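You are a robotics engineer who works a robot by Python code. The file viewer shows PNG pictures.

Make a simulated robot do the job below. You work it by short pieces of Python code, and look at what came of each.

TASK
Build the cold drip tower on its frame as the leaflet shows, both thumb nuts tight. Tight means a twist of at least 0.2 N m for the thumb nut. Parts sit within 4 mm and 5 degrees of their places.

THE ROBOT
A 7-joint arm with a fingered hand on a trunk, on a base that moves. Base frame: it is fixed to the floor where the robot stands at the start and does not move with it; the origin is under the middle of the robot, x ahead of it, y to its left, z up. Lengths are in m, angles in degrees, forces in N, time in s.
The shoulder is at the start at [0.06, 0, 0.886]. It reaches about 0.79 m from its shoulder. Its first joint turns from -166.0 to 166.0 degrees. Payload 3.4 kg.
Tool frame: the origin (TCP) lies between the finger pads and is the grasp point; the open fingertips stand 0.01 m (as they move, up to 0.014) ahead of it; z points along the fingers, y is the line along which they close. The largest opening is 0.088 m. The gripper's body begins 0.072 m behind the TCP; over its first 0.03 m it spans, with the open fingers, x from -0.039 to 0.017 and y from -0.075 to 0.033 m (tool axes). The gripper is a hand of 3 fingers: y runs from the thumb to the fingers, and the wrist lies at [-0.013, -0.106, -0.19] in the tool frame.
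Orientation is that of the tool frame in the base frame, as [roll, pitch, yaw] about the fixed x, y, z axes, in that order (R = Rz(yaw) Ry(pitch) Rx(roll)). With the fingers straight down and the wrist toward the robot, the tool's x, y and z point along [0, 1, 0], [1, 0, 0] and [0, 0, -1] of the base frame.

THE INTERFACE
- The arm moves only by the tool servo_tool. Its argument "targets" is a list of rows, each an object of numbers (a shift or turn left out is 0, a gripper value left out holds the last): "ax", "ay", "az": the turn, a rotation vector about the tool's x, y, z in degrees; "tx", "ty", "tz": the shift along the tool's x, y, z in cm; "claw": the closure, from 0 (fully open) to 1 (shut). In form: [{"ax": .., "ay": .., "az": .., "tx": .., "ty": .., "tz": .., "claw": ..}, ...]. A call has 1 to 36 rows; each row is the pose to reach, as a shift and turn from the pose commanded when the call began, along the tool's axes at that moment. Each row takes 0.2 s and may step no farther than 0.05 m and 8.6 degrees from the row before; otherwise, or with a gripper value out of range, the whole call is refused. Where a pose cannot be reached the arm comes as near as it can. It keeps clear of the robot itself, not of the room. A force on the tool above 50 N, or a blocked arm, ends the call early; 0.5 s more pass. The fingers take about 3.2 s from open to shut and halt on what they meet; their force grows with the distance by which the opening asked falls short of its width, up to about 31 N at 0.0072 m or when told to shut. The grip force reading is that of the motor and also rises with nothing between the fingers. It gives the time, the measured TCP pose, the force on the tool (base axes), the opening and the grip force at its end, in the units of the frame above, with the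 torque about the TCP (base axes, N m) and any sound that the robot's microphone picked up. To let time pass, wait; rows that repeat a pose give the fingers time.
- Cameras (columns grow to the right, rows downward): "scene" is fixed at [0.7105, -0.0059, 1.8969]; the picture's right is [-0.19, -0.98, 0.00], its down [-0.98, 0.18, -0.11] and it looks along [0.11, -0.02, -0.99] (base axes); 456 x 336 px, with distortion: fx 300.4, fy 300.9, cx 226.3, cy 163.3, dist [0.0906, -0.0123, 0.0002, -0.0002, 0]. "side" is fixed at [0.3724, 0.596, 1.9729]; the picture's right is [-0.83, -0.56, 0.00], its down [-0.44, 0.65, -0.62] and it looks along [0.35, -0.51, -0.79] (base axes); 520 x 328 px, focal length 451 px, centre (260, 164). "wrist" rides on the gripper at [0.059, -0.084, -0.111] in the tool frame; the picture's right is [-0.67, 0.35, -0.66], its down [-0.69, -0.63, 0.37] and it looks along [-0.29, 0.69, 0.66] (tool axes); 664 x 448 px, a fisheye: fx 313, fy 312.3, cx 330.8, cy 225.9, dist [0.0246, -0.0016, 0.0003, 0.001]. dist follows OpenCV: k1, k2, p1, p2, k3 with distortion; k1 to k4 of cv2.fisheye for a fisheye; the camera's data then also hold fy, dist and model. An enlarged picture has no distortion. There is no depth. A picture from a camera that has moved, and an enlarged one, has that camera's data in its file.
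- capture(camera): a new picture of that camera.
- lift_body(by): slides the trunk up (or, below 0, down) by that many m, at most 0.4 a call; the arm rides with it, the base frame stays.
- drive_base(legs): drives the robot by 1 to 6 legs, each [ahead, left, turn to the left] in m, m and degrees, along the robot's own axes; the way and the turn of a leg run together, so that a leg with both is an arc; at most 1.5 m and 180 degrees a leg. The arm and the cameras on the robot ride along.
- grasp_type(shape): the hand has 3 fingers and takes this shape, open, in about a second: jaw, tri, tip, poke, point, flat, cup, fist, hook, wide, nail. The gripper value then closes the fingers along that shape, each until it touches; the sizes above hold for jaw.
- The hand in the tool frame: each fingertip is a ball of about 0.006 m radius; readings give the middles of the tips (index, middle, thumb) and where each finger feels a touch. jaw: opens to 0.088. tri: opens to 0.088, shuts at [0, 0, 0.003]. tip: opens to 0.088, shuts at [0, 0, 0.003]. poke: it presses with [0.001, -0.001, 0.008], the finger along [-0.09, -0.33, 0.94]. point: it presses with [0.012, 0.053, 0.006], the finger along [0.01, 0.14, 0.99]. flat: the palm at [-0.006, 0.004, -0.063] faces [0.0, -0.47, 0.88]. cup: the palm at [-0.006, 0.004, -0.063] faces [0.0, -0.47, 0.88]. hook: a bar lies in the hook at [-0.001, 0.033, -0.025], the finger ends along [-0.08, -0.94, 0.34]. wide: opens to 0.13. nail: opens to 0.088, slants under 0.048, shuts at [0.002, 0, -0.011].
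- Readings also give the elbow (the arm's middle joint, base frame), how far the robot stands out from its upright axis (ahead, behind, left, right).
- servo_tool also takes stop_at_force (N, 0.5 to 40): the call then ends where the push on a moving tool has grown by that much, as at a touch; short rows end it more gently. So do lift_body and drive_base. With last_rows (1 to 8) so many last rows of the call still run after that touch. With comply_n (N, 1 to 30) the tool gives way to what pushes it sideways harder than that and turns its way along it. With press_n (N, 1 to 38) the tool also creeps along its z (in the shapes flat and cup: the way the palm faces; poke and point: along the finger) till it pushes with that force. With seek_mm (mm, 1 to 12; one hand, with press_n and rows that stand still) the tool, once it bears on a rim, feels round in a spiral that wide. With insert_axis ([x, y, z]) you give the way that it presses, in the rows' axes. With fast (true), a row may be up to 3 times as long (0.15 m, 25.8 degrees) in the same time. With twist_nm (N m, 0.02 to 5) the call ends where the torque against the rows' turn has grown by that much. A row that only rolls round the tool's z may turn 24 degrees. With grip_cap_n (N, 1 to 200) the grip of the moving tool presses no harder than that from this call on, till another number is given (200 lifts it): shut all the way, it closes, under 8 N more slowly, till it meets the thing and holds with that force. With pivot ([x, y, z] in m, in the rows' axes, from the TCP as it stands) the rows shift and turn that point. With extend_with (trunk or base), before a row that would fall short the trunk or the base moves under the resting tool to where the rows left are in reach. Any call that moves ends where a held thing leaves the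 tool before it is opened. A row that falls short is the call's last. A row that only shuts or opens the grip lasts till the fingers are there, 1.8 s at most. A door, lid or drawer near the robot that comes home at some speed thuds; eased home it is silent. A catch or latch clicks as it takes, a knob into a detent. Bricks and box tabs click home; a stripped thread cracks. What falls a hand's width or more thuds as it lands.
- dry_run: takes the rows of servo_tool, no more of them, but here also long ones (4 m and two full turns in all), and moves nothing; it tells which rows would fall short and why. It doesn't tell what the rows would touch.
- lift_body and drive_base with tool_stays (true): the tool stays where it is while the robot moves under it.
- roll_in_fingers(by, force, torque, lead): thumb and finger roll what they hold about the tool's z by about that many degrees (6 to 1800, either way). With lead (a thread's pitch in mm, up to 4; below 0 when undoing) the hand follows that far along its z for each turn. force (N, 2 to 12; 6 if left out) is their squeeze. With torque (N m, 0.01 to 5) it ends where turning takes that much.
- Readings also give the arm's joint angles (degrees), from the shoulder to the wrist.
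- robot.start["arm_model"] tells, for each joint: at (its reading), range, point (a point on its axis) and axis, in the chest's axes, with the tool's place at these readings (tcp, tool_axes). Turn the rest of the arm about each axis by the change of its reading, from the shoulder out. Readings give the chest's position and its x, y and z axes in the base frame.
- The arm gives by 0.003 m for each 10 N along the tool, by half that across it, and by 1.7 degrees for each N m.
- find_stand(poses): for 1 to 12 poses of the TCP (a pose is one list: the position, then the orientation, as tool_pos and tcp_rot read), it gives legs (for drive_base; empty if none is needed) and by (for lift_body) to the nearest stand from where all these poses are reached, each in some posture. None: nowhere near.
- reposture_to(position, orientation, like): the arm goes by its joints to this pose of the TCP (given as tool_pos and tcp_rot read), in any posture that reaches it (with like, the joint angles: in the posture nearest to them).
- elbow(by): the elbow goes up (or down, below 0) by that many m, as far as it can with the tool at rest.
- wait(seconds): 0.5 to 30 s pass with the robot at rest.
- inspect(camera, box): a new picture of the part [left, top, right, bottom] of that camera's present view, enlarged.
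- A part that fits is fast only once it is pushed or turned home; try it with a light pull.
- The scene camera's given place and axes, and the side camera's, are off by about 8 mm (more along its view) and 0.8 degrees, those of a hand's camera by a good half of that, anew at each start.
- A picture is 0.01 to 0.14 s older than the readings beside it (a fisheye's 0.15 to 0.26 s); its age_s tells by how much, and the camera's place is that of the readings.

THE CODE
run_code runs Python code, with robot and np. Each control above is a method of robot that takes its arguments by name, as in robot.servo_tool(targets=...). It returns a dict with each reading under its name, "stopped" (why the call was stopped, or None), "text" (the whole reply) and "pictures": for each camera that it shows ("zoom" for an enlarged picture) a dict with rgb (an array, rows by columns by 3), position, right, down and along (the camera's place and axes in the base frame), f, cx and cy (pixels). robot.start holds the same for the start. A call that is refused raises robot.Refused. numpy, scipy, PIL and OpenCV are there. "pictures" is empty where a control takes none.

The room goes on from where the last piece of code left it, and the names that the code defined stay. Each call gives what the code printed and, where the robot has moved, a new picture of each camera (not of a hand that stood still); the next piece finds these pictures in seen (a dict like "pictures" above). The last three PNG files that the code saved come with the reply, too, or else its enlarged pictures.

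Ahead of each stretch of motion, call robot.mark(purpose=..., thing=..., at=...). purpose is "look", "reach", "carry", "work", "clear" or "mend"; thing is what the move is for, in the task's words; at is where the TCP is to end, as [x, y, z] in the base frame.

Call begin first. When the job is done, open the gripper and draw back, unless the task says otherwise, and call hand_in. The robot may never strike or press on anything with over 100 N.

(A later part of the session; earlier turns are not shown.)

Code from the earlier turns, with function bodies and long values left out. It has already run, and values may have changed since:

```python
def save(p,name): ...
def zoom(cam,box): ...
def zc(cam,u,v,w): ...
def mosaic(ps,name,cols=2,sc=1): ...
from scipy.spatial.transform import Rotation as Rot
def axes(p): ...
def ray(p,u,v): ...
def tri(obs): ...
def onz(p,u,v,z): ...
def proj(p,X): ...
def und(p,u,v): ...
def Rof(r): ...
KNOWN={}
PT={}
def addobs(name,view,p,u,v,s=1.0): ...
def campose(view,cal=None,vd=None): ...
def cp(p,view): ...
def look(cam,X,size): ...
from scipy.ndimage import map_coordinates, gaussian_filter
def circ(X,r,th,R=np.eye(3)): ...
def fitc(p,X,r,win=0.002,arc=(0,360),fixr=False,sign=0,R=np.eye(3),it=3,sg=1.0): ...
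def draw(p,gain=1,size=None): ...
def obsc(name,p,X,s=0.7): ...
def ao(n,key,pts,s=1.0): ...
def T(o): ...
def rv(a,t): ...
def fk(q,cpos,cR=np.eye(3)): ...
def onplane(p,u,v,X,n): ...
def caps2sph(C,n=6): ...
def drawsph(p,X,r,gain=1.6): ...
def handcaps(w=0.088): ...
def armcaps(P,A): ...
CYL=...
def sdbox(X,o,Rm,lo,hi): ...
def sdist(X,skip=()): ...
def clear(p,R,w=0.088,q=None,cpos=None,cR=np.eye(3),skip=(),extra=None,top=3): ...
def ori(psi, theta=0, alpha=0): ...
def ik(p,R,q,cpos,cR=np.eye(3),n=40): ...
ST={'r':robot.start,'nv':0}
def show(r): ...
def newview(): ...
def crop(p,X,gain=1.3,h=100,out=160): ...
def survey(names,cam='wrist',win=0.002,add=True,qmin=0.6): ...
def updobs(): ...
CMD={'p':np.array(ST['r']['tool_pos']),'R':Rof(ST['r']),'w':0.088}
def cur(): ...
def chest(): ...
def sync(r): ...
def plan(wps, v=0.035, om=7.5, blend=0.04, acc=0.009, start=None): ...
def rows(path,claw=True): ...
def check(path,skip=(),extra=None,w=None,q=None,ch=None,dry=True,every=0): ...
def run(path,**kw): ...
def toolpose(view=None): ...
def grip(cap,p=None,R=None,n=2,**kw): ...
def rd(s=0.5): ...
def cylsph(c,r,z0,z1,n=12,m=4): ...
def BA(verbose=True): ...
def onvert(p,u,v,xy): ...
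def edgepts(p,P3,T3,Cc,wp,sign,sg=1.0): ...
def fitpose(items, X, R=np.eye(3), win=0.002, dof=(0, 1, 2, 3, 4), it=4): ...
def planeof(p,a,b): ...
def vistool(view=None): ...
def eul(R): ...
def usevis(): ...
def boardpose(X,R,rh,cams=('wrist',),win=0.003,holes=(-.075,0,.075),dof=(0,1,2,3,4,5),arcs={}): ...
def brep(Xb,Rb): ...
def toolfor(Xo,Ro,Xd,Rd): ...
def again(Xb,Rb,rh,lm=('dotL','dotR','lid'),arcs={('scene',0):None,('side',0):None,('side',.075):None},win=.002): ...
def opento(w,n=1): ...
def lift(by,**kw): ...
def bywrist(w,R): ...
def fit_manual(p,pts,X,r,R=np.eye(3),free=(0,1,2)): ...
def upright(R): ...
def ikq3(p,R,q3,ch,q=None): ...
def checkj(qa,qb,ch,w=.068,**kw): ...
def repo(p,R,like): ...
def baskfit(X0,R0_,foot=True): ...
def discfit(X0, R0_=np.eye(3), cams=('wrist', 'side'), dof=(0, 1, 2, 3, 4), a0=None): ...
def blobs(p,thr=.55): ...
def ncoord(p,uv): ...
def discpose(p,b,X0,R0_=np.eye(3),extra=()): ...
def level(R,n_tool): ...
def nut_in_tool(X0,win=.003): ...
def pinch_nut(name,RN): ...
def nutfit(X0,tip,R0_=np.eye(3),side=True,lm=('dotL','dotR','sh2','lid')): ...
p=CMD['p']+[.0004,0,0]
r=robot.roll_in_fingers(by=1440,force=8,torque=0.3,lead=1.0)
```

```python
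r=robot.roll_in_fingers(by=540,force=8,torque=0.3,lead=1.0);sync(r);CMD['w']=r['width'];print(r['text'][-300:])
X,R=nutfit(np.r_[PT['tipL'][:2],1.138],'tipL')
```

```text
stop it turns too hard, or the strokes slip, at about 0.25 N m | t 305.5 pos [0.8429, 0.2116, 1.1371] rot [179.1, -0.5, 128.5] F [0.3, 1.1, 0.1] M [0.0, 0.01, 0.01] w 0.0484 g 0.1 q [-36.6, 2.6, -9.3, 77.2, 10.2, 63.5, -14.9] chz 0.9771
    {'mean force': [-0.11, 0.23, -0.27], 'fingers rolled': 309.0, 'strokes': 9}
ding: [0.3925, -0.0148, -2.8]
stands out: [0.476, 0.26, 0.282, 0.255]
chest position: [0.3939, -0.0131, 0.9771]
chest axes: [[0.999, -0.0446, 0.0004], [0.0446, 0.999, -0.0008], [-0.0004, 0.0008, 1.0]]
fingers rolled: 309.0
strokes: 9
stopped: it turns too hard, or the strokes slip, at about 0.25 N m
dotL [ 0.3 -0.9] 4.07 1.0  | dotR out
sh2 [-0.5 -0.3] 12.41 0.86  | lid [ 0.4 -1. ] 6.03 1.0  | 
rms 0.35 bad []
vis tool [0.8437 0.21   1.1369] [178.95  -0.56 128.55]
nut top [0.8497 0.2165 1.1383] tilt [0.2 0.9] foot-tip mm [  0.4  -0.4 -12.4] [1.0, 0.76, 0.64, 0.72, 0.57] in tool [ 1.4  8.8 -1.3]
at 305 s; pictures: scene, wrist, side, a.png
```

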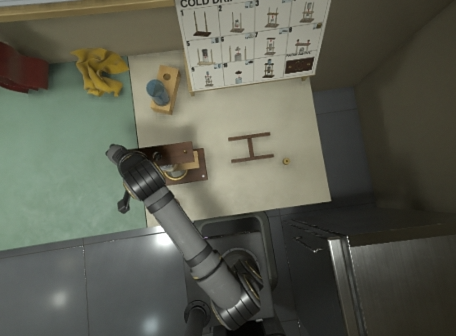

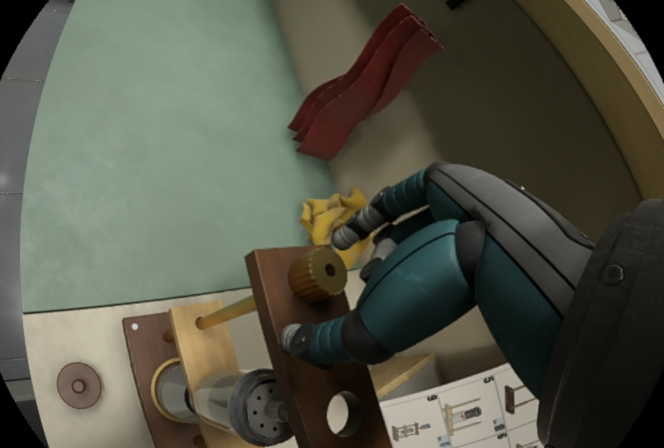

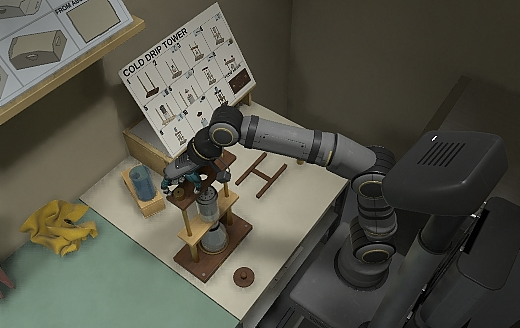

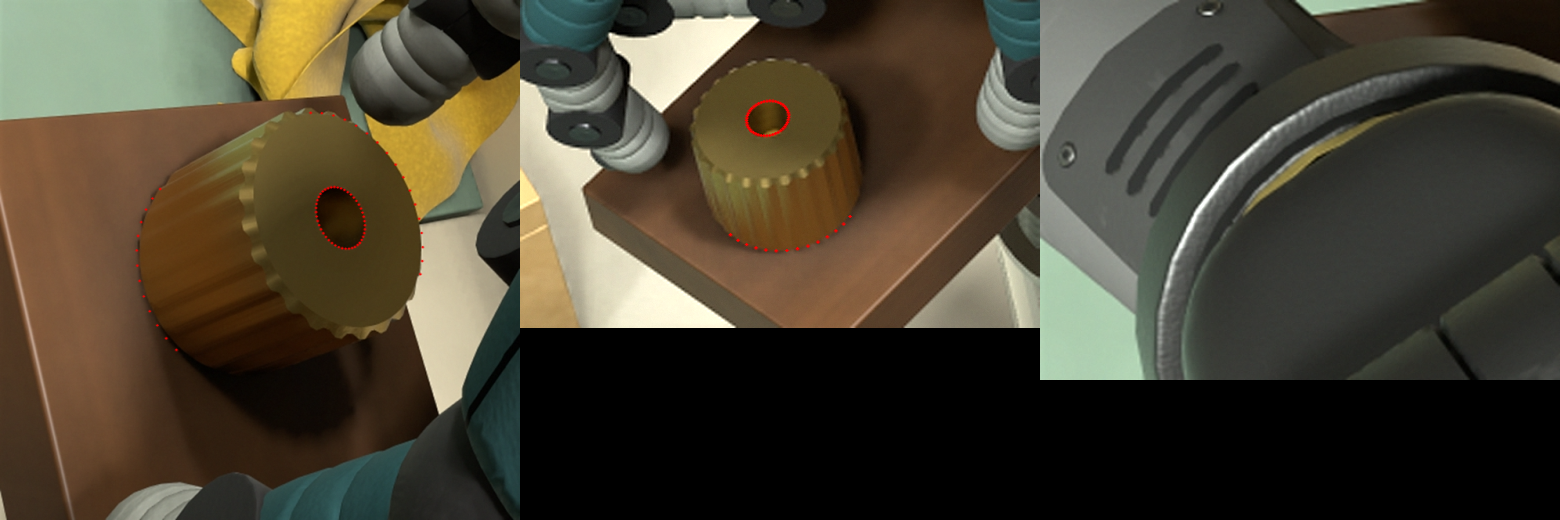

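```python
NL=np.r_[PT['tipL'][:2],1.138]
Rn=ori(40);g=NL-[0,0,.009]-Rn@[0,-.0012,.003]
r=run(plan([(g,Rn,.036,.005)]))
newview();survey(('dotL','sh2','lid'),win=.003);BA(False);usevis();d=g-CMD['p'];print(d*1000)
assert np.linalg.norm(d)<.005
r=run([(g,Rn,.033),(g,Rn,0.0),(g,Rn,0.0)],grip_cap_n=200);print(r['fingertips'])
def twist_read(N,s=1.0):
    r=rd(s);p=np.array(r['tool_pos']);F_=np.array(r['mean force']);M=np.array(r['ft_torque'])+np.cross(p-N,F_);print('   torque about nut',M.round(3));return M[2]
newview();pN=look('wrist',NL-[0,0,.006],.055);pS=look('side',NL-[0,0,.006],.07);mosaic([draw(pN,1.6,500),draw(pS,1.6,700)],'a.png',2)
```

```text
stop None | t 306.6 pos [0.8481, 0.2175, 1.1324] rot [-179.7, -0.1, 130.1] F [-0.3, 0.3, 0.5] M [-0.02, 0.0, -0.03] w 0.037 g 0.0 q [-36.6, 5.8, -9.0, 73.8, 10.8, 65.1, -16.1] chz 0.9771
    {"joints allow a turn about the tool's z of": [90.0, -60.0]}
    err mm [-2.1  0.1  0.4] deg [-0.12  0.29  0.1 ]
dotL [-1.   0.1] 4.06 1.0  | sh2 [-1.5  0. ] 12.47 0.7  | lid [-1.   0.1] 6.03 1.0  | 
rms 0.35 bad []
vis tool [0.8494 0.2182 1.1333] [-179.86   -0.03  130.08]
[ 0.7648 -0.7619 -1.2844]
stop None | t 308.9 pos [0.8489, 0.2202, 1.1306] rot [-179.7, 0.0, 130.2] F [-1.7, 3.5, -0.1] M [0.03, 0.03, 0.02] w 0.0173 g 31.2 q [-36.6, 5.7, -9.0, 74.4, 10.9, 64.6, -16.3] chz 0.9771
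    {'mean force': [-2.12, 2.51, -0.09], 'touch': [[-0.0002, 0.01, 0.0026], None, [-0.0006, -0.0131, 0.0019]], "joints allow a turn about the tool's z of": [90.0, -60.0]}
    err mm [-1.3  2.8 -1.4] deg [-0.19  0.23  0.2 ]
[[0.0004, 0.0121, 0.0028], [-0.0064, -0.0035, -0.0482], [0.0004, -0.0173, 0.0017]]
at 309 s; pictures: scene, wrist, side, a.png
```

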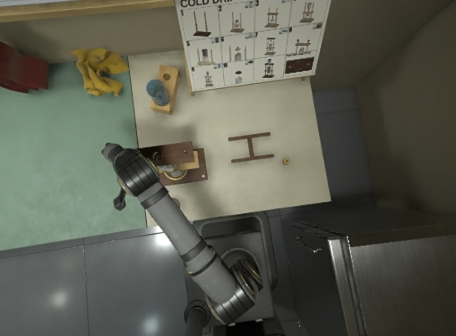

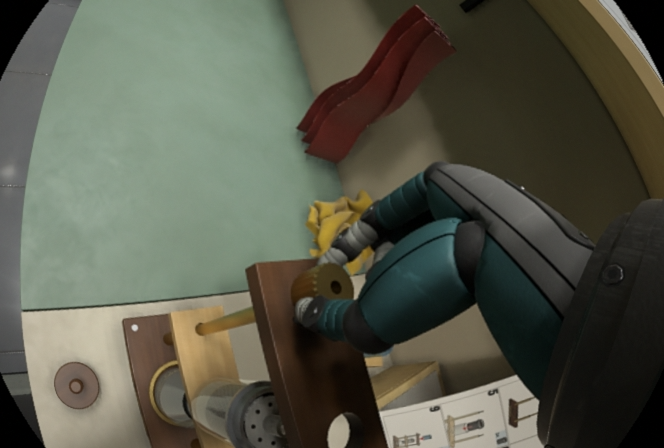

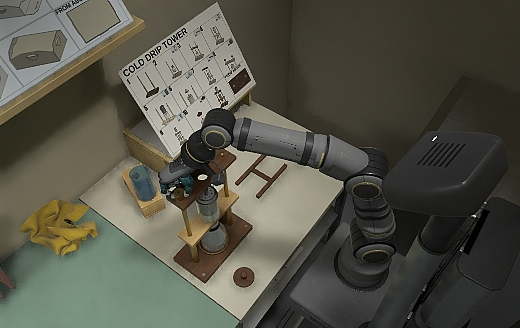

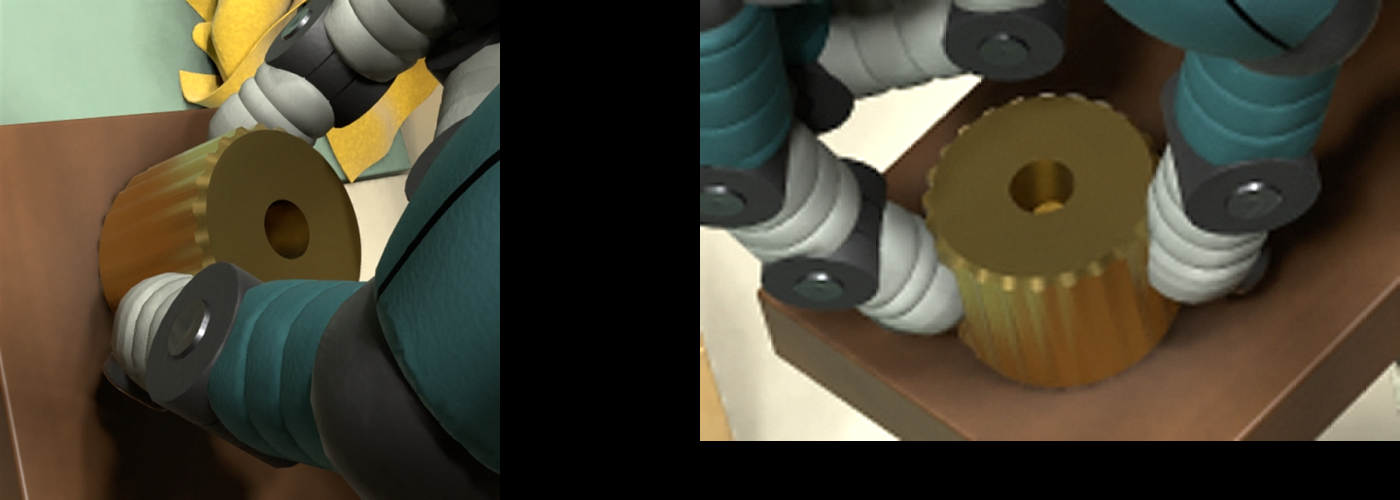

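```python
def twist(deg,nm,shift=(0,0,0),step=3.):
    rw=[];piv=np.array([-.0003,-.0015,0])
    for i,a in enumerate(np.arange(step,deg+.1,step)):
        t=np.array(shift)*min(1,(i+1)/2)+piv-Rot.from_euler('z',a,degrees=True).apply(piv)
        rw.append({'az':float(a),'tx':float(t[0]*100),'ty':float(t[1]*100),'tz':float(t[2]*100)})
    r=robot.servo_tool(targets=rw,twist_nm=nm);sync(r);print(r['fingertips']);return r
r=twist(36,.3,(-.0015,0,0))
m=twist_read(NL)
newview();pN2=look('wrist',NL-[0,0,.006],.055);pS2=look('side',NL-[0,0,.006],.07);mosaic([draw(pN2,1.6,500),draw(pS2,1.6,700)],'a.png',2)
```

```text
stop stopped in row 10: the torque grew by the amount asked; the commanded pose is now the measured one | t 312.0 pos [0.855, 0.2243, 1.1291] rot [179.9, -0.5, 105.7] F [13.3, 15.1, -0.7] M [0.03, -0.01, 0.04] w 0.014 g 31.3 q [-42.5, 4.6, -7.4, 75.9, -10.3, 63.6, 18.9] chz 0.9773
    {'touch': [[0.0009, 0.006, 0.0], None, None], "joints allow a turn about the tool's z of": [70.0, -90.0], 'stopped in row 10': 'the torque grew by the amount asked; the commanded pose is now the measured one'}
[[0.0023, 0.0052, 0.0011], [-0.0072, -0.0013, -0.0479], [0.0097, 0.0131, -0.0091]]
stop None | t 313.1 pos [0.8514, 0.225, 1.1311] rot [179.8, -0.5, 105.7] F [11.1, 14.4, -0.1] M [0.01, -0.08, 0.06] w 0.0135 g 30.7 q [-42.6, 4.5, -7.3, 75.8, -10.3, 63.8, 18.9] chz 0.9778
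    {'mean force': [11.29, 14.98, 0.4], 'touch': [[0.0007, 0.0062, 0.0017], None, None]}
    tips [[0.0005, 0.0078, 0.0022], [-0.007, -0.0024, -0.0482], [0.0092, 0.0054, -0.0063]]
   torque about nut [ 0.117 -0.159 -0.003]
at 313 s; pictures: scene, wrist, side, a.png
```

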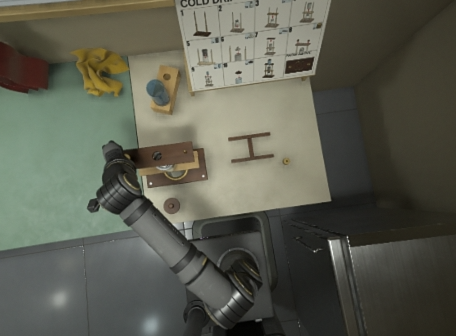

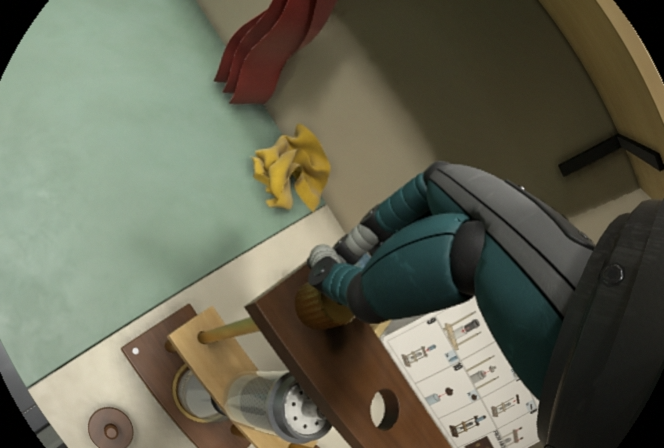

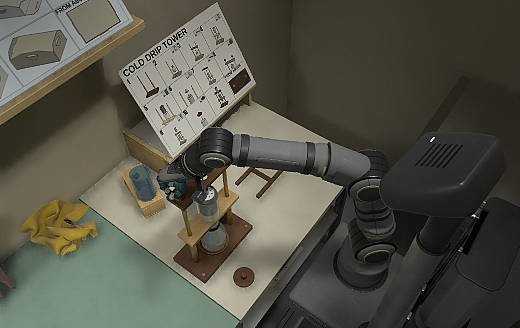

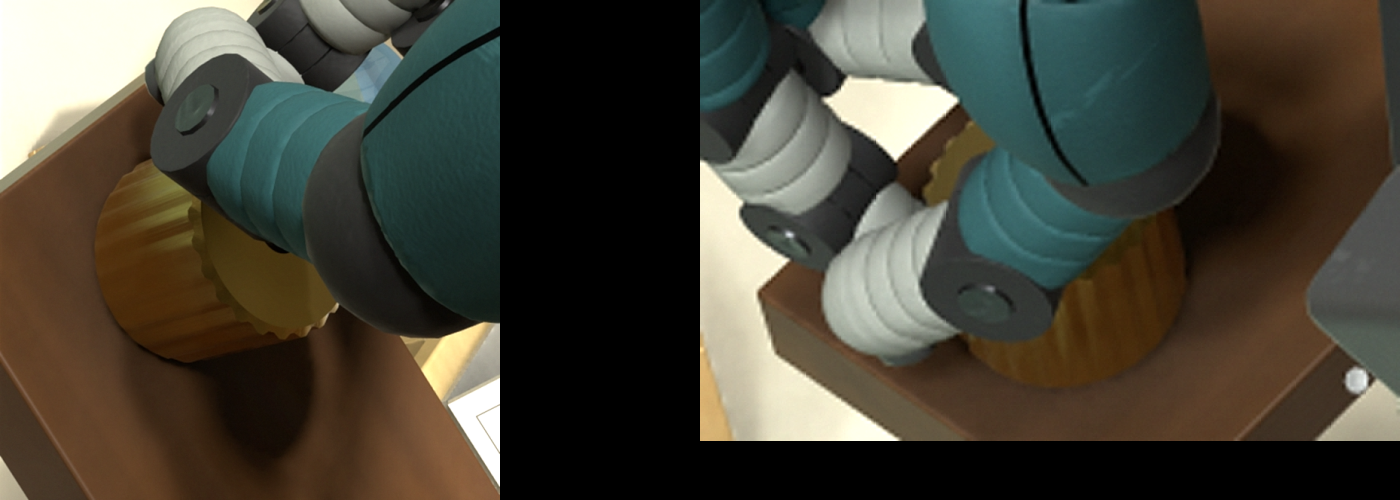

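```python
robot.mark(purpose='mend',thing='thumb nut',at=[float(NL[0]),float(NL[1]),1.132])
CMD['p'],CMD['R']=cur();p=CMD['p'];Rc=CMD['R']
r=run([(p+[.001,.0015,0],Rc,.012),(p+[.002,.003,0],Rc,.012),(p+[.003,.0045,0.001],Rc,.012)],grip_cap_n=8);print(r['fingertips'])
if np.linalg.norm(r['wrist_force'])<8:
    r=run(plan([(CMD['p']+[0,0,.022],None,.014,.008)]),stop_at_force=10);print(r['fingertips'])
```

```text
stop stopped in row 2: the held thing left the tool; the commanded pose is now the measured one | t 314.2 pos [0.855, 0.2285, 1.1358] rot [179.4, -0.6, 105.7] F [11.4, 15.1, 4.8] M [-0.02, 0.05, -0.11] w 0.0082 g 0.1 q [-42.7, 5.5, -7.2, 73.8, -10.3, 64.5, 19.2] chz 0.9778
    {'touch': [None, None, [0.0021, -0.0075, -0.0009]], "joints allow a turn about the tool's z of": [70.0, -90.0], 'stopped in row 2': 'the held thing left the tool; the commanded pose is now the measured one'}
    err mm [ 0.6 -1.   3.7] deg [ 0.2  -0.36 -0.  ]
[[0.0007, 0.0116, 0.0034], [-0.0072, -0.0036, -0.0391], [0.0066, -0.0032, 0.0001]]
at 314 s; pictures: scene, wrist, side
```

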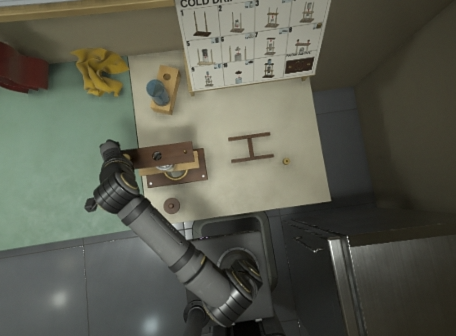

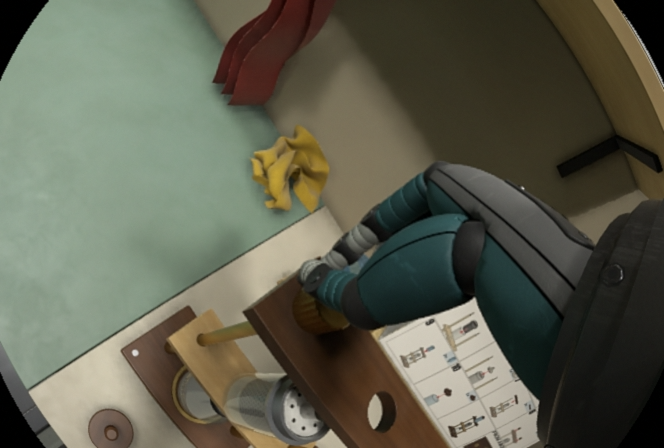

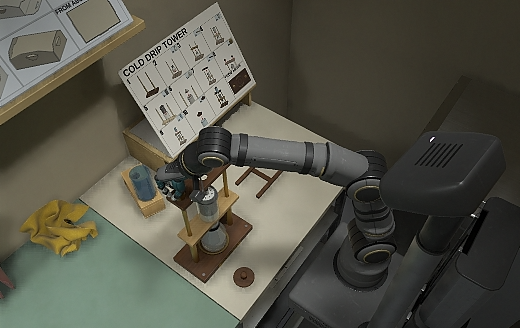

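```python
CMD['p'],CMD['R']=cur();p=CMD['p']
r=run(plan([(p+[.005,.007,.002],None,None,.005),(p+[.005,.007,.022],None,None,.01)],blend=.003));print(r['fingertips'])
if np.linalg.norm(r['wrist_force'])<3:
    r=robot.grasp_type(shape='jaw');ST['r']=r;CMD['w']=.088;show(r);print(r['fingertips'])
X,R=nutfit(NL.copy(),'tipL')
```

```text
stop None | t 315.9 pos [0.854, 0.2299, 1.155] rot [179.6, -0.4, 105.7] F [0.3, 0.3, 0.4] M [0.01, 0.01, -0.03] w 0.0112 g 0.0 q [-42.5, 8.6, -7.0, 66.2, -9.8, 69.4, 18.3] chz 0.9774
    {"joints allow a turn about the tool's z of": [60.0, -70.0]}
    err mm [-6.  -5.6 -2.8] deg [-0.25  0.14  0.  ]
[[0.0007, 0.0116, 0.0034], [-0.0072, -0.0036, -0.0391], [-0.0012, -0.0148, 0.0028]]
stop None | t 316.8 pos [0.8541, 0.2301, 1.1551] rot [179.6, -0.4, 105.7] F [-0.4, -0.6, 0.0] M [0.0, 0.0, 0.0] w 0.0791 g 0.1 q [-42.5, 8.6, -7.0, 66.2, -9.8, 69.4, 18.3] chz 0.9774
[[0.0043, 0.0451, 0.0046], [-0.0096, 0.0427, 0.0031], [0.0002, -0.0471, 0.0014]]
dotL [0.7 1.2] 4.08 1.0  | dotR out
sh2 [0.8 0.4] 12.66 0.76  | lid [0.6 1. ] 6.02 1.0  | 
rms 0.34 bad []
vis tool [0.8552 0.2305 1.1554] [179.5   -0.4  105.59]
nut top [0.8484 0.2176 1.1403] tilt [-1.9  1.8] foot-tip mm [ -0.3   0.4 -10.4] [0.57, 0.72, 0.15, 0.83, 1.0] in tool [-10.7 -10.1  14.9]
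at 317 s; pictures: scene, wrist, side, a.png
```

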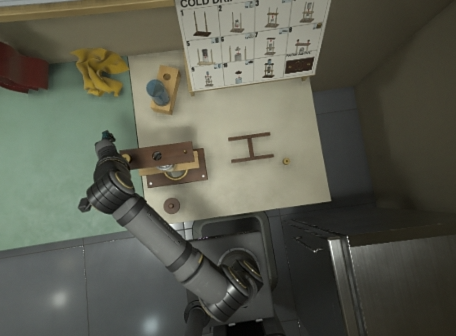

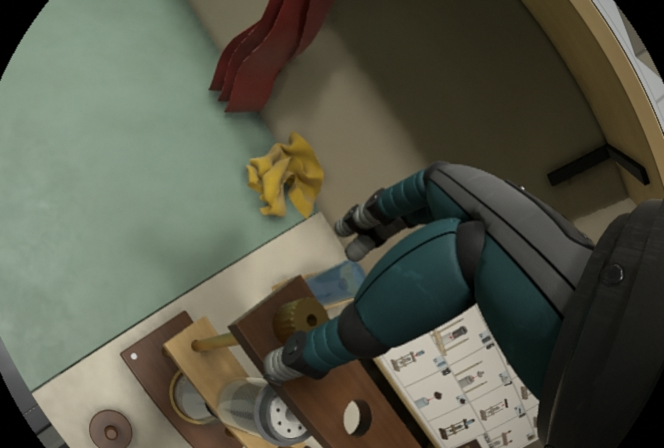

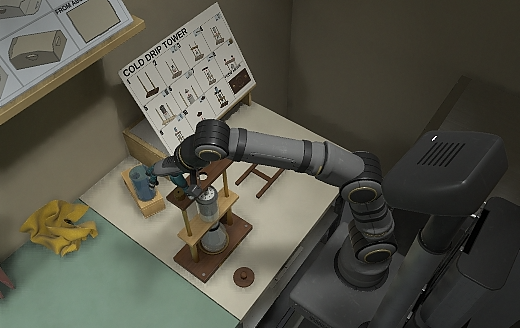

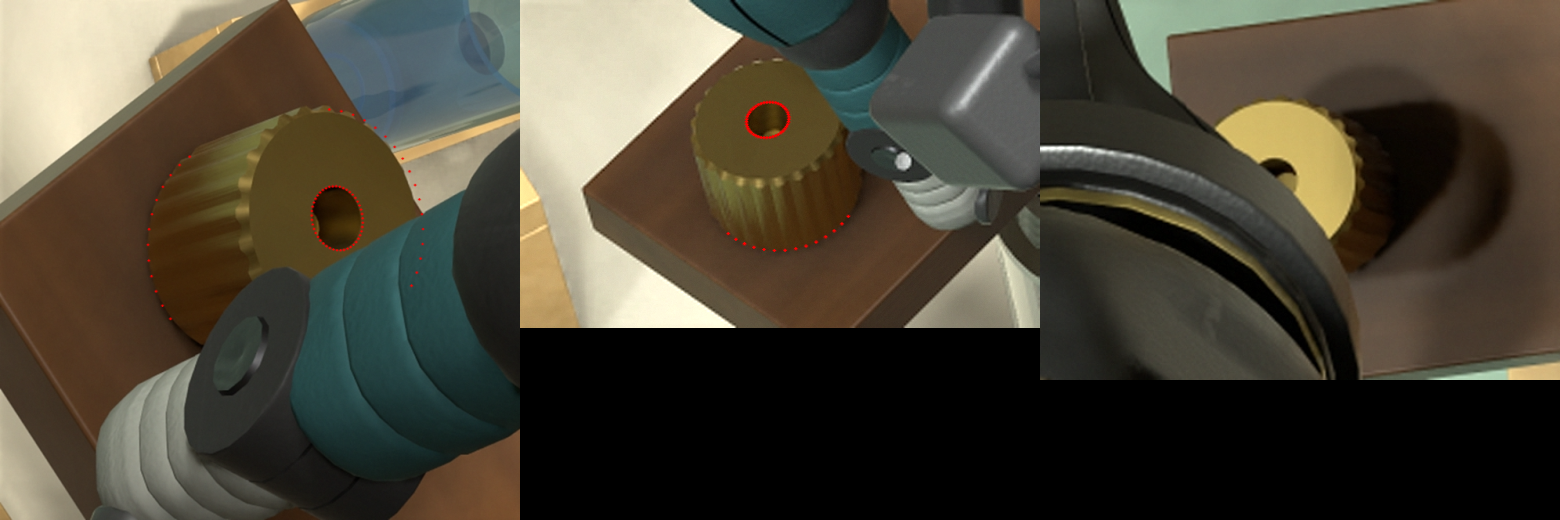

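```python
def knurl(N,cam='side',p=None,half=55):
    p=p or look(cam,N-[0,0,.006],.07);X,_,q=fitc(p,N,.00335,.0015,sign=1,fixr=True)
    az=np.arctan2(*(p['position']-N)[1::-1]);th=az+np.radians(np.linspace(-half,half,300))
    g=np.asarray(p['rgb'],float).mean(2);v=0
    for rr,dz in [(.012,.0004),(.0122,.0006)]:
        uv=proj(p,circ(X-[0,0,dz],rr,th));v=v+map_coordinates(g,[uv[:,1],uv[:,0]],order=1)
    v=(v-gaussian_filter(v,25))*np.hanning(300);c=(v*np.exp(-1j*24*th)).sum()
    ph=(-np.degrees(np.angle(c))/24)%15;print('knurl',cam,round(ph,1),'amp',round(abs(c)),q);return ph
knurl(NL,p=pS,half=40);knurl(NL,half=40);knurl(NL,'wrist',half=40)
def centre_on(N,Rn,lm,off=(-.0012,-.0015,.003),w=.036,tol=.0008):
    g=N-[0,0,.009]-Rn@np.array(off)
    for i in range(3):
        newview();survey(lm,win=.003)
        p=look('wrist',N,.05);X,rr,q=fitc(p,N,.00335,.003,sign=1,fixr=True)
        nm='nl' if N[1]>.14 else 'nr';PT[nm]=N.copy();KNOWN[nm]=(N.copy(),.0003)
        if q>.7: obsc(nm,p,X,2)
        BA(False);usevis();d=g-CMD['p'];dt=Rn.T@d;print('d tool',dt*1000)
        if abs(dt[0])<tol and abs(dt[1])<.0013 and abs(dt[2])<.002 or i==2: break
        assert np.linalg.norm(d)<.006
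        run([(CMD['p']+.75*d,CMD['R'],max(CMD['w']-.003,.030))])
Rn=ori(45);g=NL-[0,0,.009]-Rn@[-.0012,-.0015,.003]
r=run(plan([(g+[0,0,.02],Rn,.055,.015),(g,Rn,.04,.004)],blend=.004))
centre_on(NL,Rn,('dotL','sh2','lid'))
```

```text
knurl side 7.2 amp 2344 0.83
knurl side 2.4 amp 2288 0.87
knurl wrist 2.3 amp 1743 0.89
stop None | t 320.7 pos [0.8504, 0.2183, 1.1318] rot [179.8, 0.0, 134.9] F [0.0, -0.5, 0.3] M [0.0, 0.01, -0.01] w 0.0402 g 0.0 q [-32.0, 6.4, -5.6, 73.3, 14.4, 65.6, -22.6] chz 0.9774
    {"joints allow a turn about the tool's z of": [100.0, -60.0]}
    err mm [ 0.9 -0.3 -0.2] deg [ 0.14 -0.14 -0.1 ]
dotL [-0.1 -0.3] 4.06 1.0  | sh2 out
lid [-0.2 -0.1] 6.03 1.0  | 
rms 0.34 bad []
vis tool [0.8509 0.2185 1.132 ] [179.64  -0.03 134.83]
d tool [ 1.0345 -0.946   0.022 ]
stop None | t 321.6 pos [0.8491, 0.2192, 1.1328] rot [179.8, 0.0, 134.9] F [-0.6, 0.1, 0.1] M [-0.04, 0.02, 0.0] w 0.0354 g 0.1 q [-32.1, 6.1, -5.5, 73.6, 14.2, 65.6, -22.5] chz 0.9774
    {"joints allow a turn about the tool's z of": [100.0, -60.0]}
    err mm [-0.8  0.7  0.8] deg [-0.13  0.1   0.07]
dotL [0.  0.1] 4.07 1.0  | sh2 [-0.1 -0.6] 12.63 0.54 REJ | lid [-0.2 -0. ] 6.05 1.0  | 
rms 0.34 bad []
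vis tool [0.8492 0.2183 1.1331] [179.55   0.05 134.8 ]
d tool [-0.089   0.3947  1.0905]
at 322 s; pictures: scene, wrist, side, 665_zoom.png, 666_zoom.png, 667_zoom.png
```

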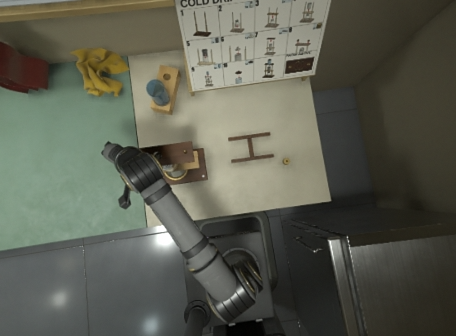

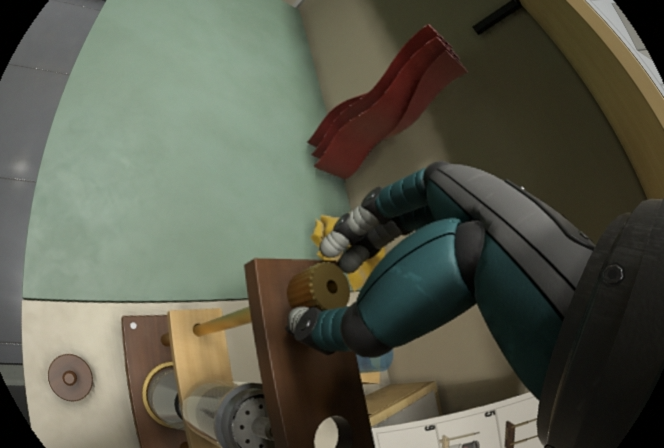

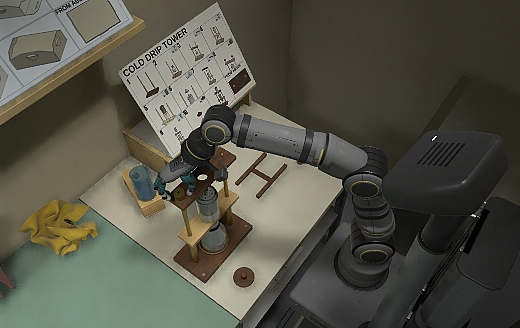

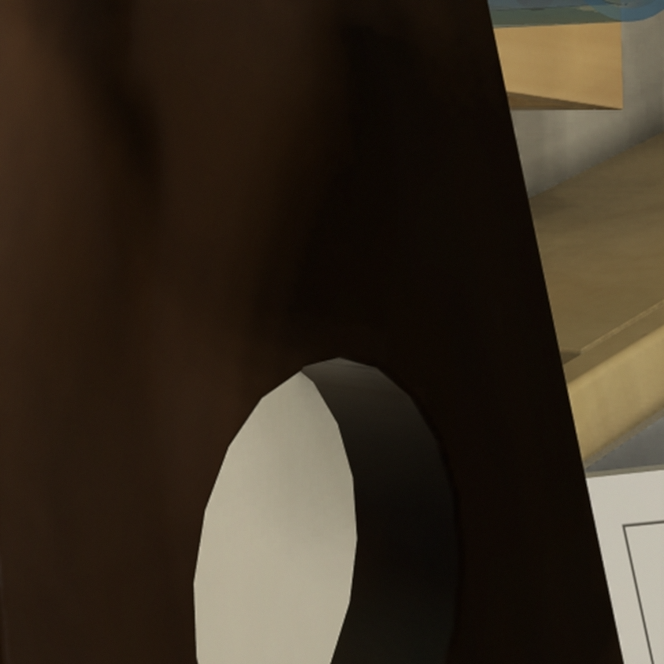

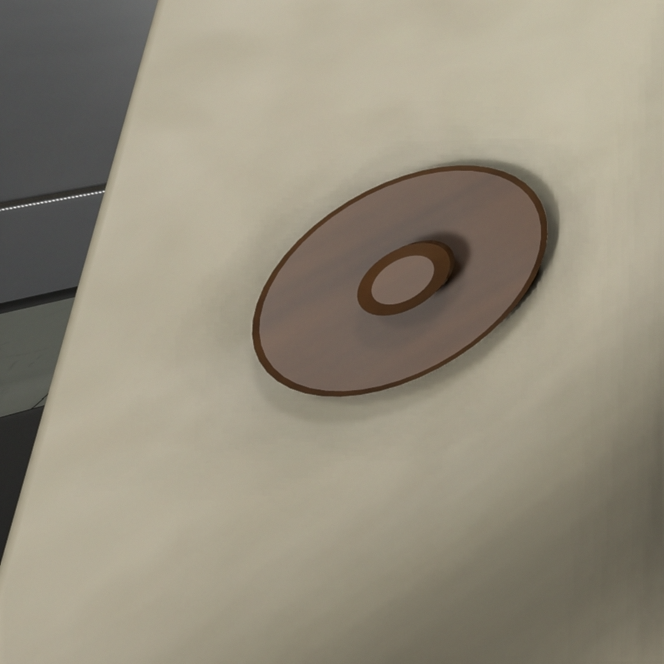

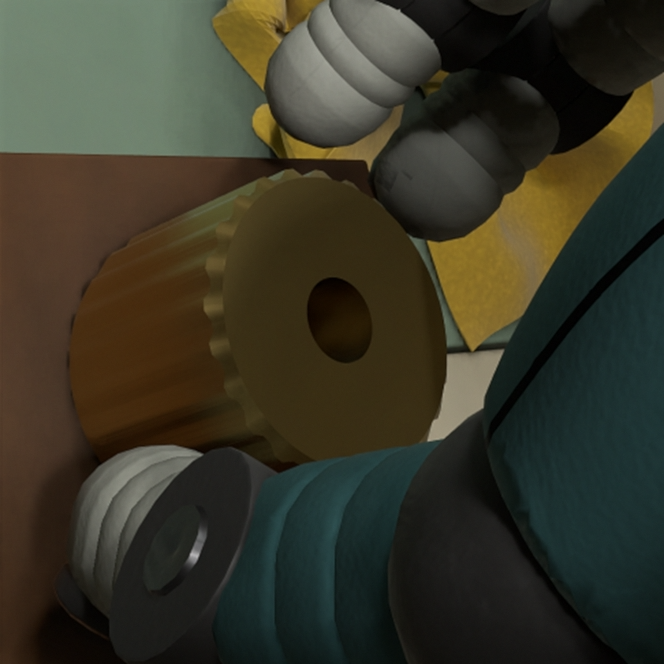

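```python
robot.mark(purpose='work',thing='thumb nut',at=[float(NL[0]),float(NL[1]),1.132])
def shut(cap,n=2):
    r=robot.servo_tool(targets=[{'claw':1.0}]*n,grip_cap_n=cap);ST['r']=r;CMD['w']=0;show(r);print('    tips',r['fingertips']);return r
r=shut(200);knurl(NL,half=40)
if np.linalg.norm(r['mean force'])<8:
    r=twist(16,.27,step=1.6)
    m=twist_read(NL,.5);knurl(NL,half=40)
newview();mosaic([draw(look('wrist',NL-[0,0,.006],.055),1.6,450),draw(look('side',NL-[0,0,.006],.07),1.6,600)],'a.png',2)
```

```text
stop None | t 323.6 pos [0.8471, 0.2187, 1.1336] rot [179.8, 0.0, 135.1] F [-5.1, 0.8, -0.5] M [0.02, -0.04, -0.05] w 0.0147 g 31.3 q [-32.2, 5.9, -5.4, 73.9, 14.2, 65.5, -22.4] chz 0.9768
    {'mean force': [-1.44, 0.39, -0.03], 'touch': [[0.0044, 0.0066, 0.0021], [-0.0077, 0.0095, 0.0034], [-0.0009, -0.012, 0.0021]], "joints allow a turn about the tool's z of": [100.0, -60.0]}
    tips [[0.0067, 0.0085, 0.0024], [-0.01, 0.0124, 0.0024], [0.0024, -0.0153, 0.0017]]
knurl side 2.7 amp 2325 0.84
stop None | t 326.3 pos [0.8457, 0.2234, 1.1315] rot [179.6, -0.3, 119.6] F [-8.2, 4.3, -0.1] M [0.0, 0.0, 0.21] w 0.0138 g 31.1 q [-36.3, 4.0, -4.6, 76.4, 1.0, 62.5, -0.4] chz 0.9774
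    {'touch': [[0.003, 0.0061, 0.0022], [-0.0118, 0.0126, 0.0027], [-0.0027, -0.0108, 0.0026]], "joints allow a turn about the tool's z of": [80.0, -70.0]}
[[0.0054, 0.0072, 0.0009], [-0.0108, 0.0154, 0.0038], [-0.0027, -0.0149, 0.0025]]
stop None | t 326.8 pos [0.851, 0.2254, 1.1308] rot [179.6, -0.4, 119.6] F [5.3, 12.4, -0.1] M [-0.01, 0.0, 0.09] w 0.0097 g 30.9 q [-36.2, 4.4, -4.7, 75.8, 1.1, 62.3, -0.4] chz 0.9781
    {'mean force': [2.11, 12.04, 0.17], 'touch': [None, [-0.0087, 0.0061, 0.0015], None]}
    tips [[0.0033, 0.0056, 0.0011], [-0.0085, 0.0093, 0.0015], [0.0086, 0.0047, -0.0033]]
   torque about nut [ 0.078 -0.015  0.092]
knurl side 6.1 amp 399 0.37
at 327 s; pictures: scene, wrist, side, a.png
```

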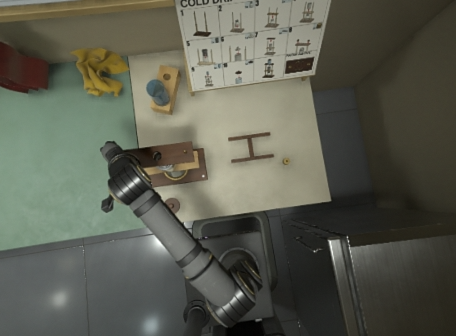

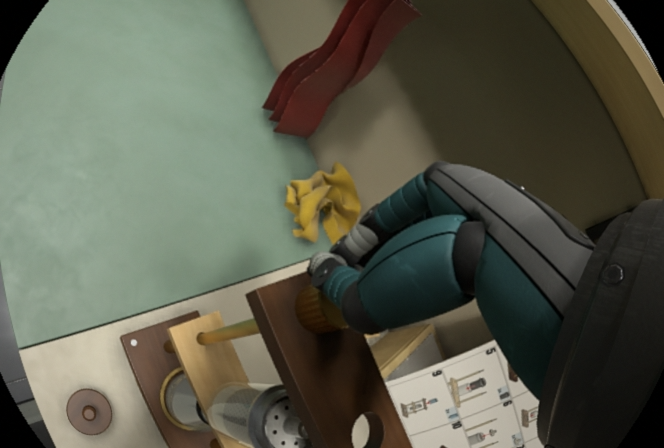

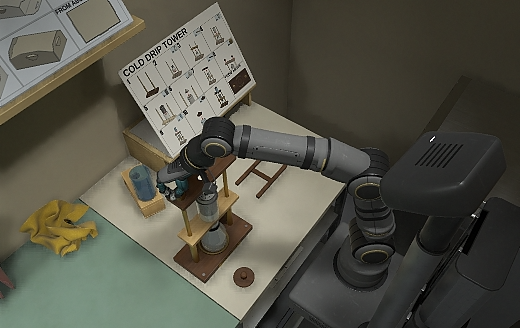

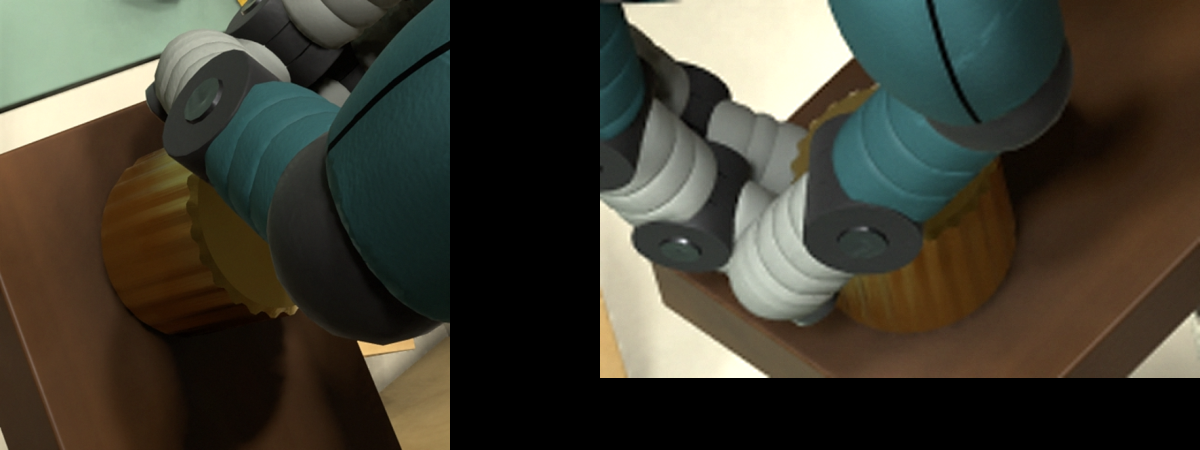

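```python
robot.mark(purpose='clear',thing='thumb nut',at=[0.853,0.23,1.17])
CMD['p'],CMD['R']=cur();p=CMD['p']
r=run(plan([(p+[.002,.011,.002],None,None,.005),(p+[.002,.011,.04],None,None,.012)],blend=.003));print(r['fingertips'])
if r['stopped']:
    r=run(plan([(CMD['p']+[.001,.003,.004],None,None,.005),([*CMD['p'][:2]+[.001,.003],1.172],None,None,.012)],blend=.003))
newview();knurl(NL,half=40);knurl(NL,'wrist',half=40)
mosaic([draw(look('wrist',NL-[0,0,.006],.055),1.6,450),draw(look('side',NL-[0,0,.006],.07),1.6,600)],'a.png',2)
```

```text
stop stopped in row 5: the held thing left the tool; the commanded pose is now the measured one | t 328.1 pos [0.8526, 0.229, 1.1491] rot [179.8, -0.2, 119.3] F [0.3, 0.3, 0.1] M [-0.01, -0.04, -0.01] w 0.0004 g 22.5 q [-36.6, 7.2, -4.3, 69.2, 0.3, 66.3, 0.9] chz 0.9774
    {"joints allow a turn about the tool's z of": [70.0, -60.0], 'stopped in row 5': 'the held thing left the tool; the commanded pose is now the measured one'}
    err mm [ -0.4  -7.4 -21.7] deg [-0.27  0.08 -0.3 ]
[[0.0044, 0.003, 0.0022], [-0.0079, -0.0077, -0.0038], [0.0104, 0.0049, -0.0027]]
stop None | t 329.8 pos [0.8538, 0.2331, 1.1709] rot [179.8, -0.2, 119.2] F [0.1, -0.4, 0.4] M [-0.02, 0.02, 0.05] w 0.0034 g 0.1 q [-36.4, 10.1, -4.1, 61.0, 0.4, 71.6, 0.9] chz 0.9774
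    {"joints allow a turn about the tool's z of": [60.0, -50.0]}
    err mm [ 0.2  1.1 -1.1] deg [ 0.  -0.  -0.1]
knurl side 2.4 amp 2237 0.73
knurl wrist 2.3 amp 1245 0.97
at 330 s; pictures: scene, wrist, side, a.png
```

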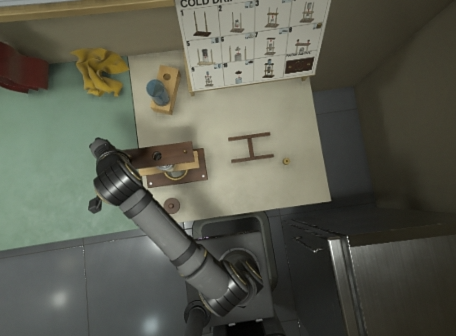

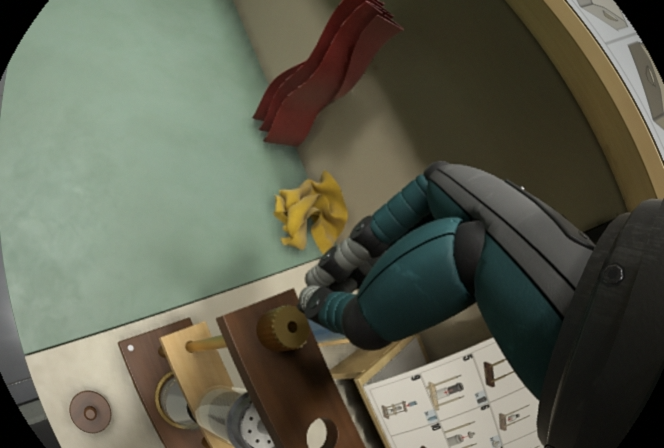

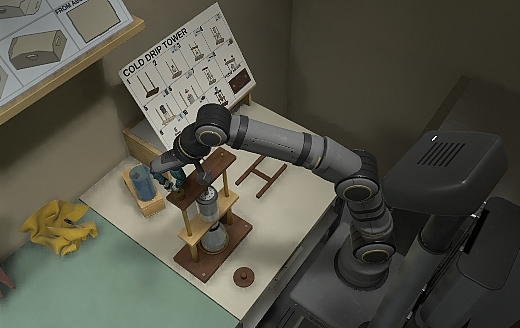

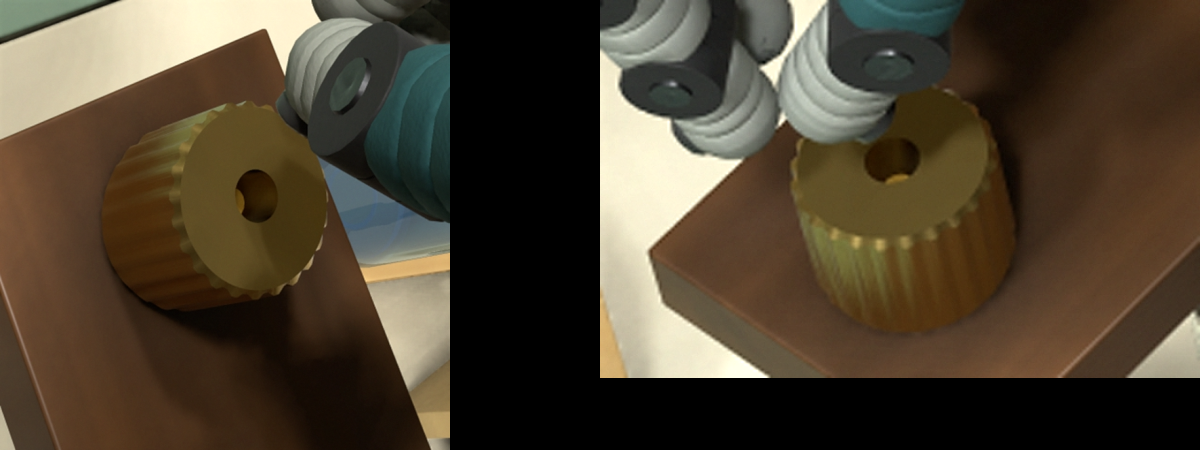

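```python
CYL['nutL']=(NL[:2],.0125,1.118,1.138)
RN=ori(25);gN=PT['nutB']-[0,0,.0075]-RN@[0,0,.003]
robot.mark(purpose='reach',thing='second thumb nut',at=[float(x) for x in gN])
r=robot.grasp_type(shape='tip');sync(r);CMD['w']=.088
def safe(path,lim=15,ignore=(),**kw):
    q=ST['r']['joint angles'];cpos,cR=chest();worst={};emax=0
    for i,(p,R,ww) in enumerate(path):
        q,e=ik(p,R,q,cpos,cR);emax=max(emax,e)
        for c,n,part in clear(p,R,kw.get('w') or ww,q,cpos,cR,kw.get('skip',()),kw.get('extra'),top=30):
            if c<worst.get(n,(1e9,))[0]: worst[n]=(c,n,part,i)
    W_=sorted(worst.values());print('rows',len(path),'ikerr',round(emax,4),'qend',q.round(0),W_[:5])
    return emax<.001 and all(c>=lim for c,n,_,_ in W_ if n not in ignore)
path=plan([([.87,.13,1.19],ori(25),.075),([.87,-.04,1.18],ori(22),.06),([.82,-.22,1.0],RN,.046),(gN+[0,0,.09],RN,.043),(gN+[0,0,.03],RN,.042,.018)],blend=.06)
if safe(path,20):
    r=run(path);print(r['fingertips'])
    newview();ims=survey(['nutB','dotR'],win=.003);BA(False);usevis()
    X,tp,tR=pinch_nut('nutB',RN)
```

```text
stop None | t 330.7 pos [0.8538, 0.2331, 1.1709] rot [179.8, -0.2, 119.2] F [0.5, 0.1, -0.3] M [0.01, -0.03, -0.01] w 0.0796 g 0.1 q [-36.4, 10.1, -4.1, 61.1, 0.4, 71.6, 1.0] chz 0.9774
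rows 26 ikerr 0.0 qend [  19.   29.  -34.  107.   65.   59. -117.] [(34.4, 'nutL', 't1', 0), (36.7, 'table', 't1', 25), (43.7, 'postL', 't1', 0), (45.5, 'shelf2', 't1', 0), (47.2, 'postR', 't1', 5)]
stop None | t 337.3 pos [0.7937, -0.2651, 0.8274] rot [179.7, -0.1, 115.1] F [-0.6, 0.8, 0.2] M [-0.02, 0.01, -0.01] w 0.0431 g 0.0 q [19.9, 28.5, -33.3, 107.4, 64.4, 59.7, -117.2] chz 0.9762
    {"joints allow a turn about the tool's z of": [60.0, -140.0]}
    err mm [-0.3 -0.3  1.2] deg [ 0.22 -0.23  0.1 ]
[[-0.0005, 0.027, 0.0033], [-0.0082, -0.0024, -0.0388], [0.0012, -0.028, 0.0014]]
nutB [2.3 0.8] 3.41 1.0  | dotR out

rms 0.34 bad []
vis tool [ 0.793  -0.2661  0.8275] [179.87  -0.29 114.82]
stop None | t 338.8 pos [0.7954, -0.2627, 0.7954] rot [-180.0, 0.2, 115.1] F [-0.1, 0.2, -0.4] M [0.01, -0.01, 0.0] w 0.0354 g 0.1 q [21.3, 32.4, -30.9, 108.5, 68.6, 56.7, -122.2] chz 0.9762
    {"joints allow a turn about the tool's z of": [360.0, -140.0]}
    err mm [ 0.9  1.9 -0.9] deg [-0.18 -0.08  0.1 ]
nut [ 0.7927 -0.2648  0.8008] 3.32 1.0 in tool [-0.6 -2.6 -6.4]
d [-1.7304 -1.4817  1.8479]
stop None | t 340.5 pos [0.7934, -0.2639, 0.7958] rot [-180.0, 0.2, 115.1] F [0.4, 0.1, -0.5] M [0.02, -0.01, 0.0] w 0.0193 g 8.1 q [21.6, 32.4, -31.0, 108.3, 68.3, 57.1, -122.3] chz 0.9762
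    {'touch': [[-0.0002, 0.0094, 0.0029], None, [-0.0003, -0.0138, 0.002]], "joints allow a turn about the tool's z of": [360.0, -140.0]}
    err mm [ 0.2  1.2 -1.9] deg [-0.09 -0.04  0.05]
[[0.0, 0.0129, 0.0028], [-0.0067, -0.0033, -0.0438], [0.0005, -0.0181, 0.0014]]
nut [ 0.7926 -0.2669  0.8008] 3.38 1.0 in tool [-1.4 -1.1 -4.1]
at 341 s; pictures: scene, wrist, side, a.png
```

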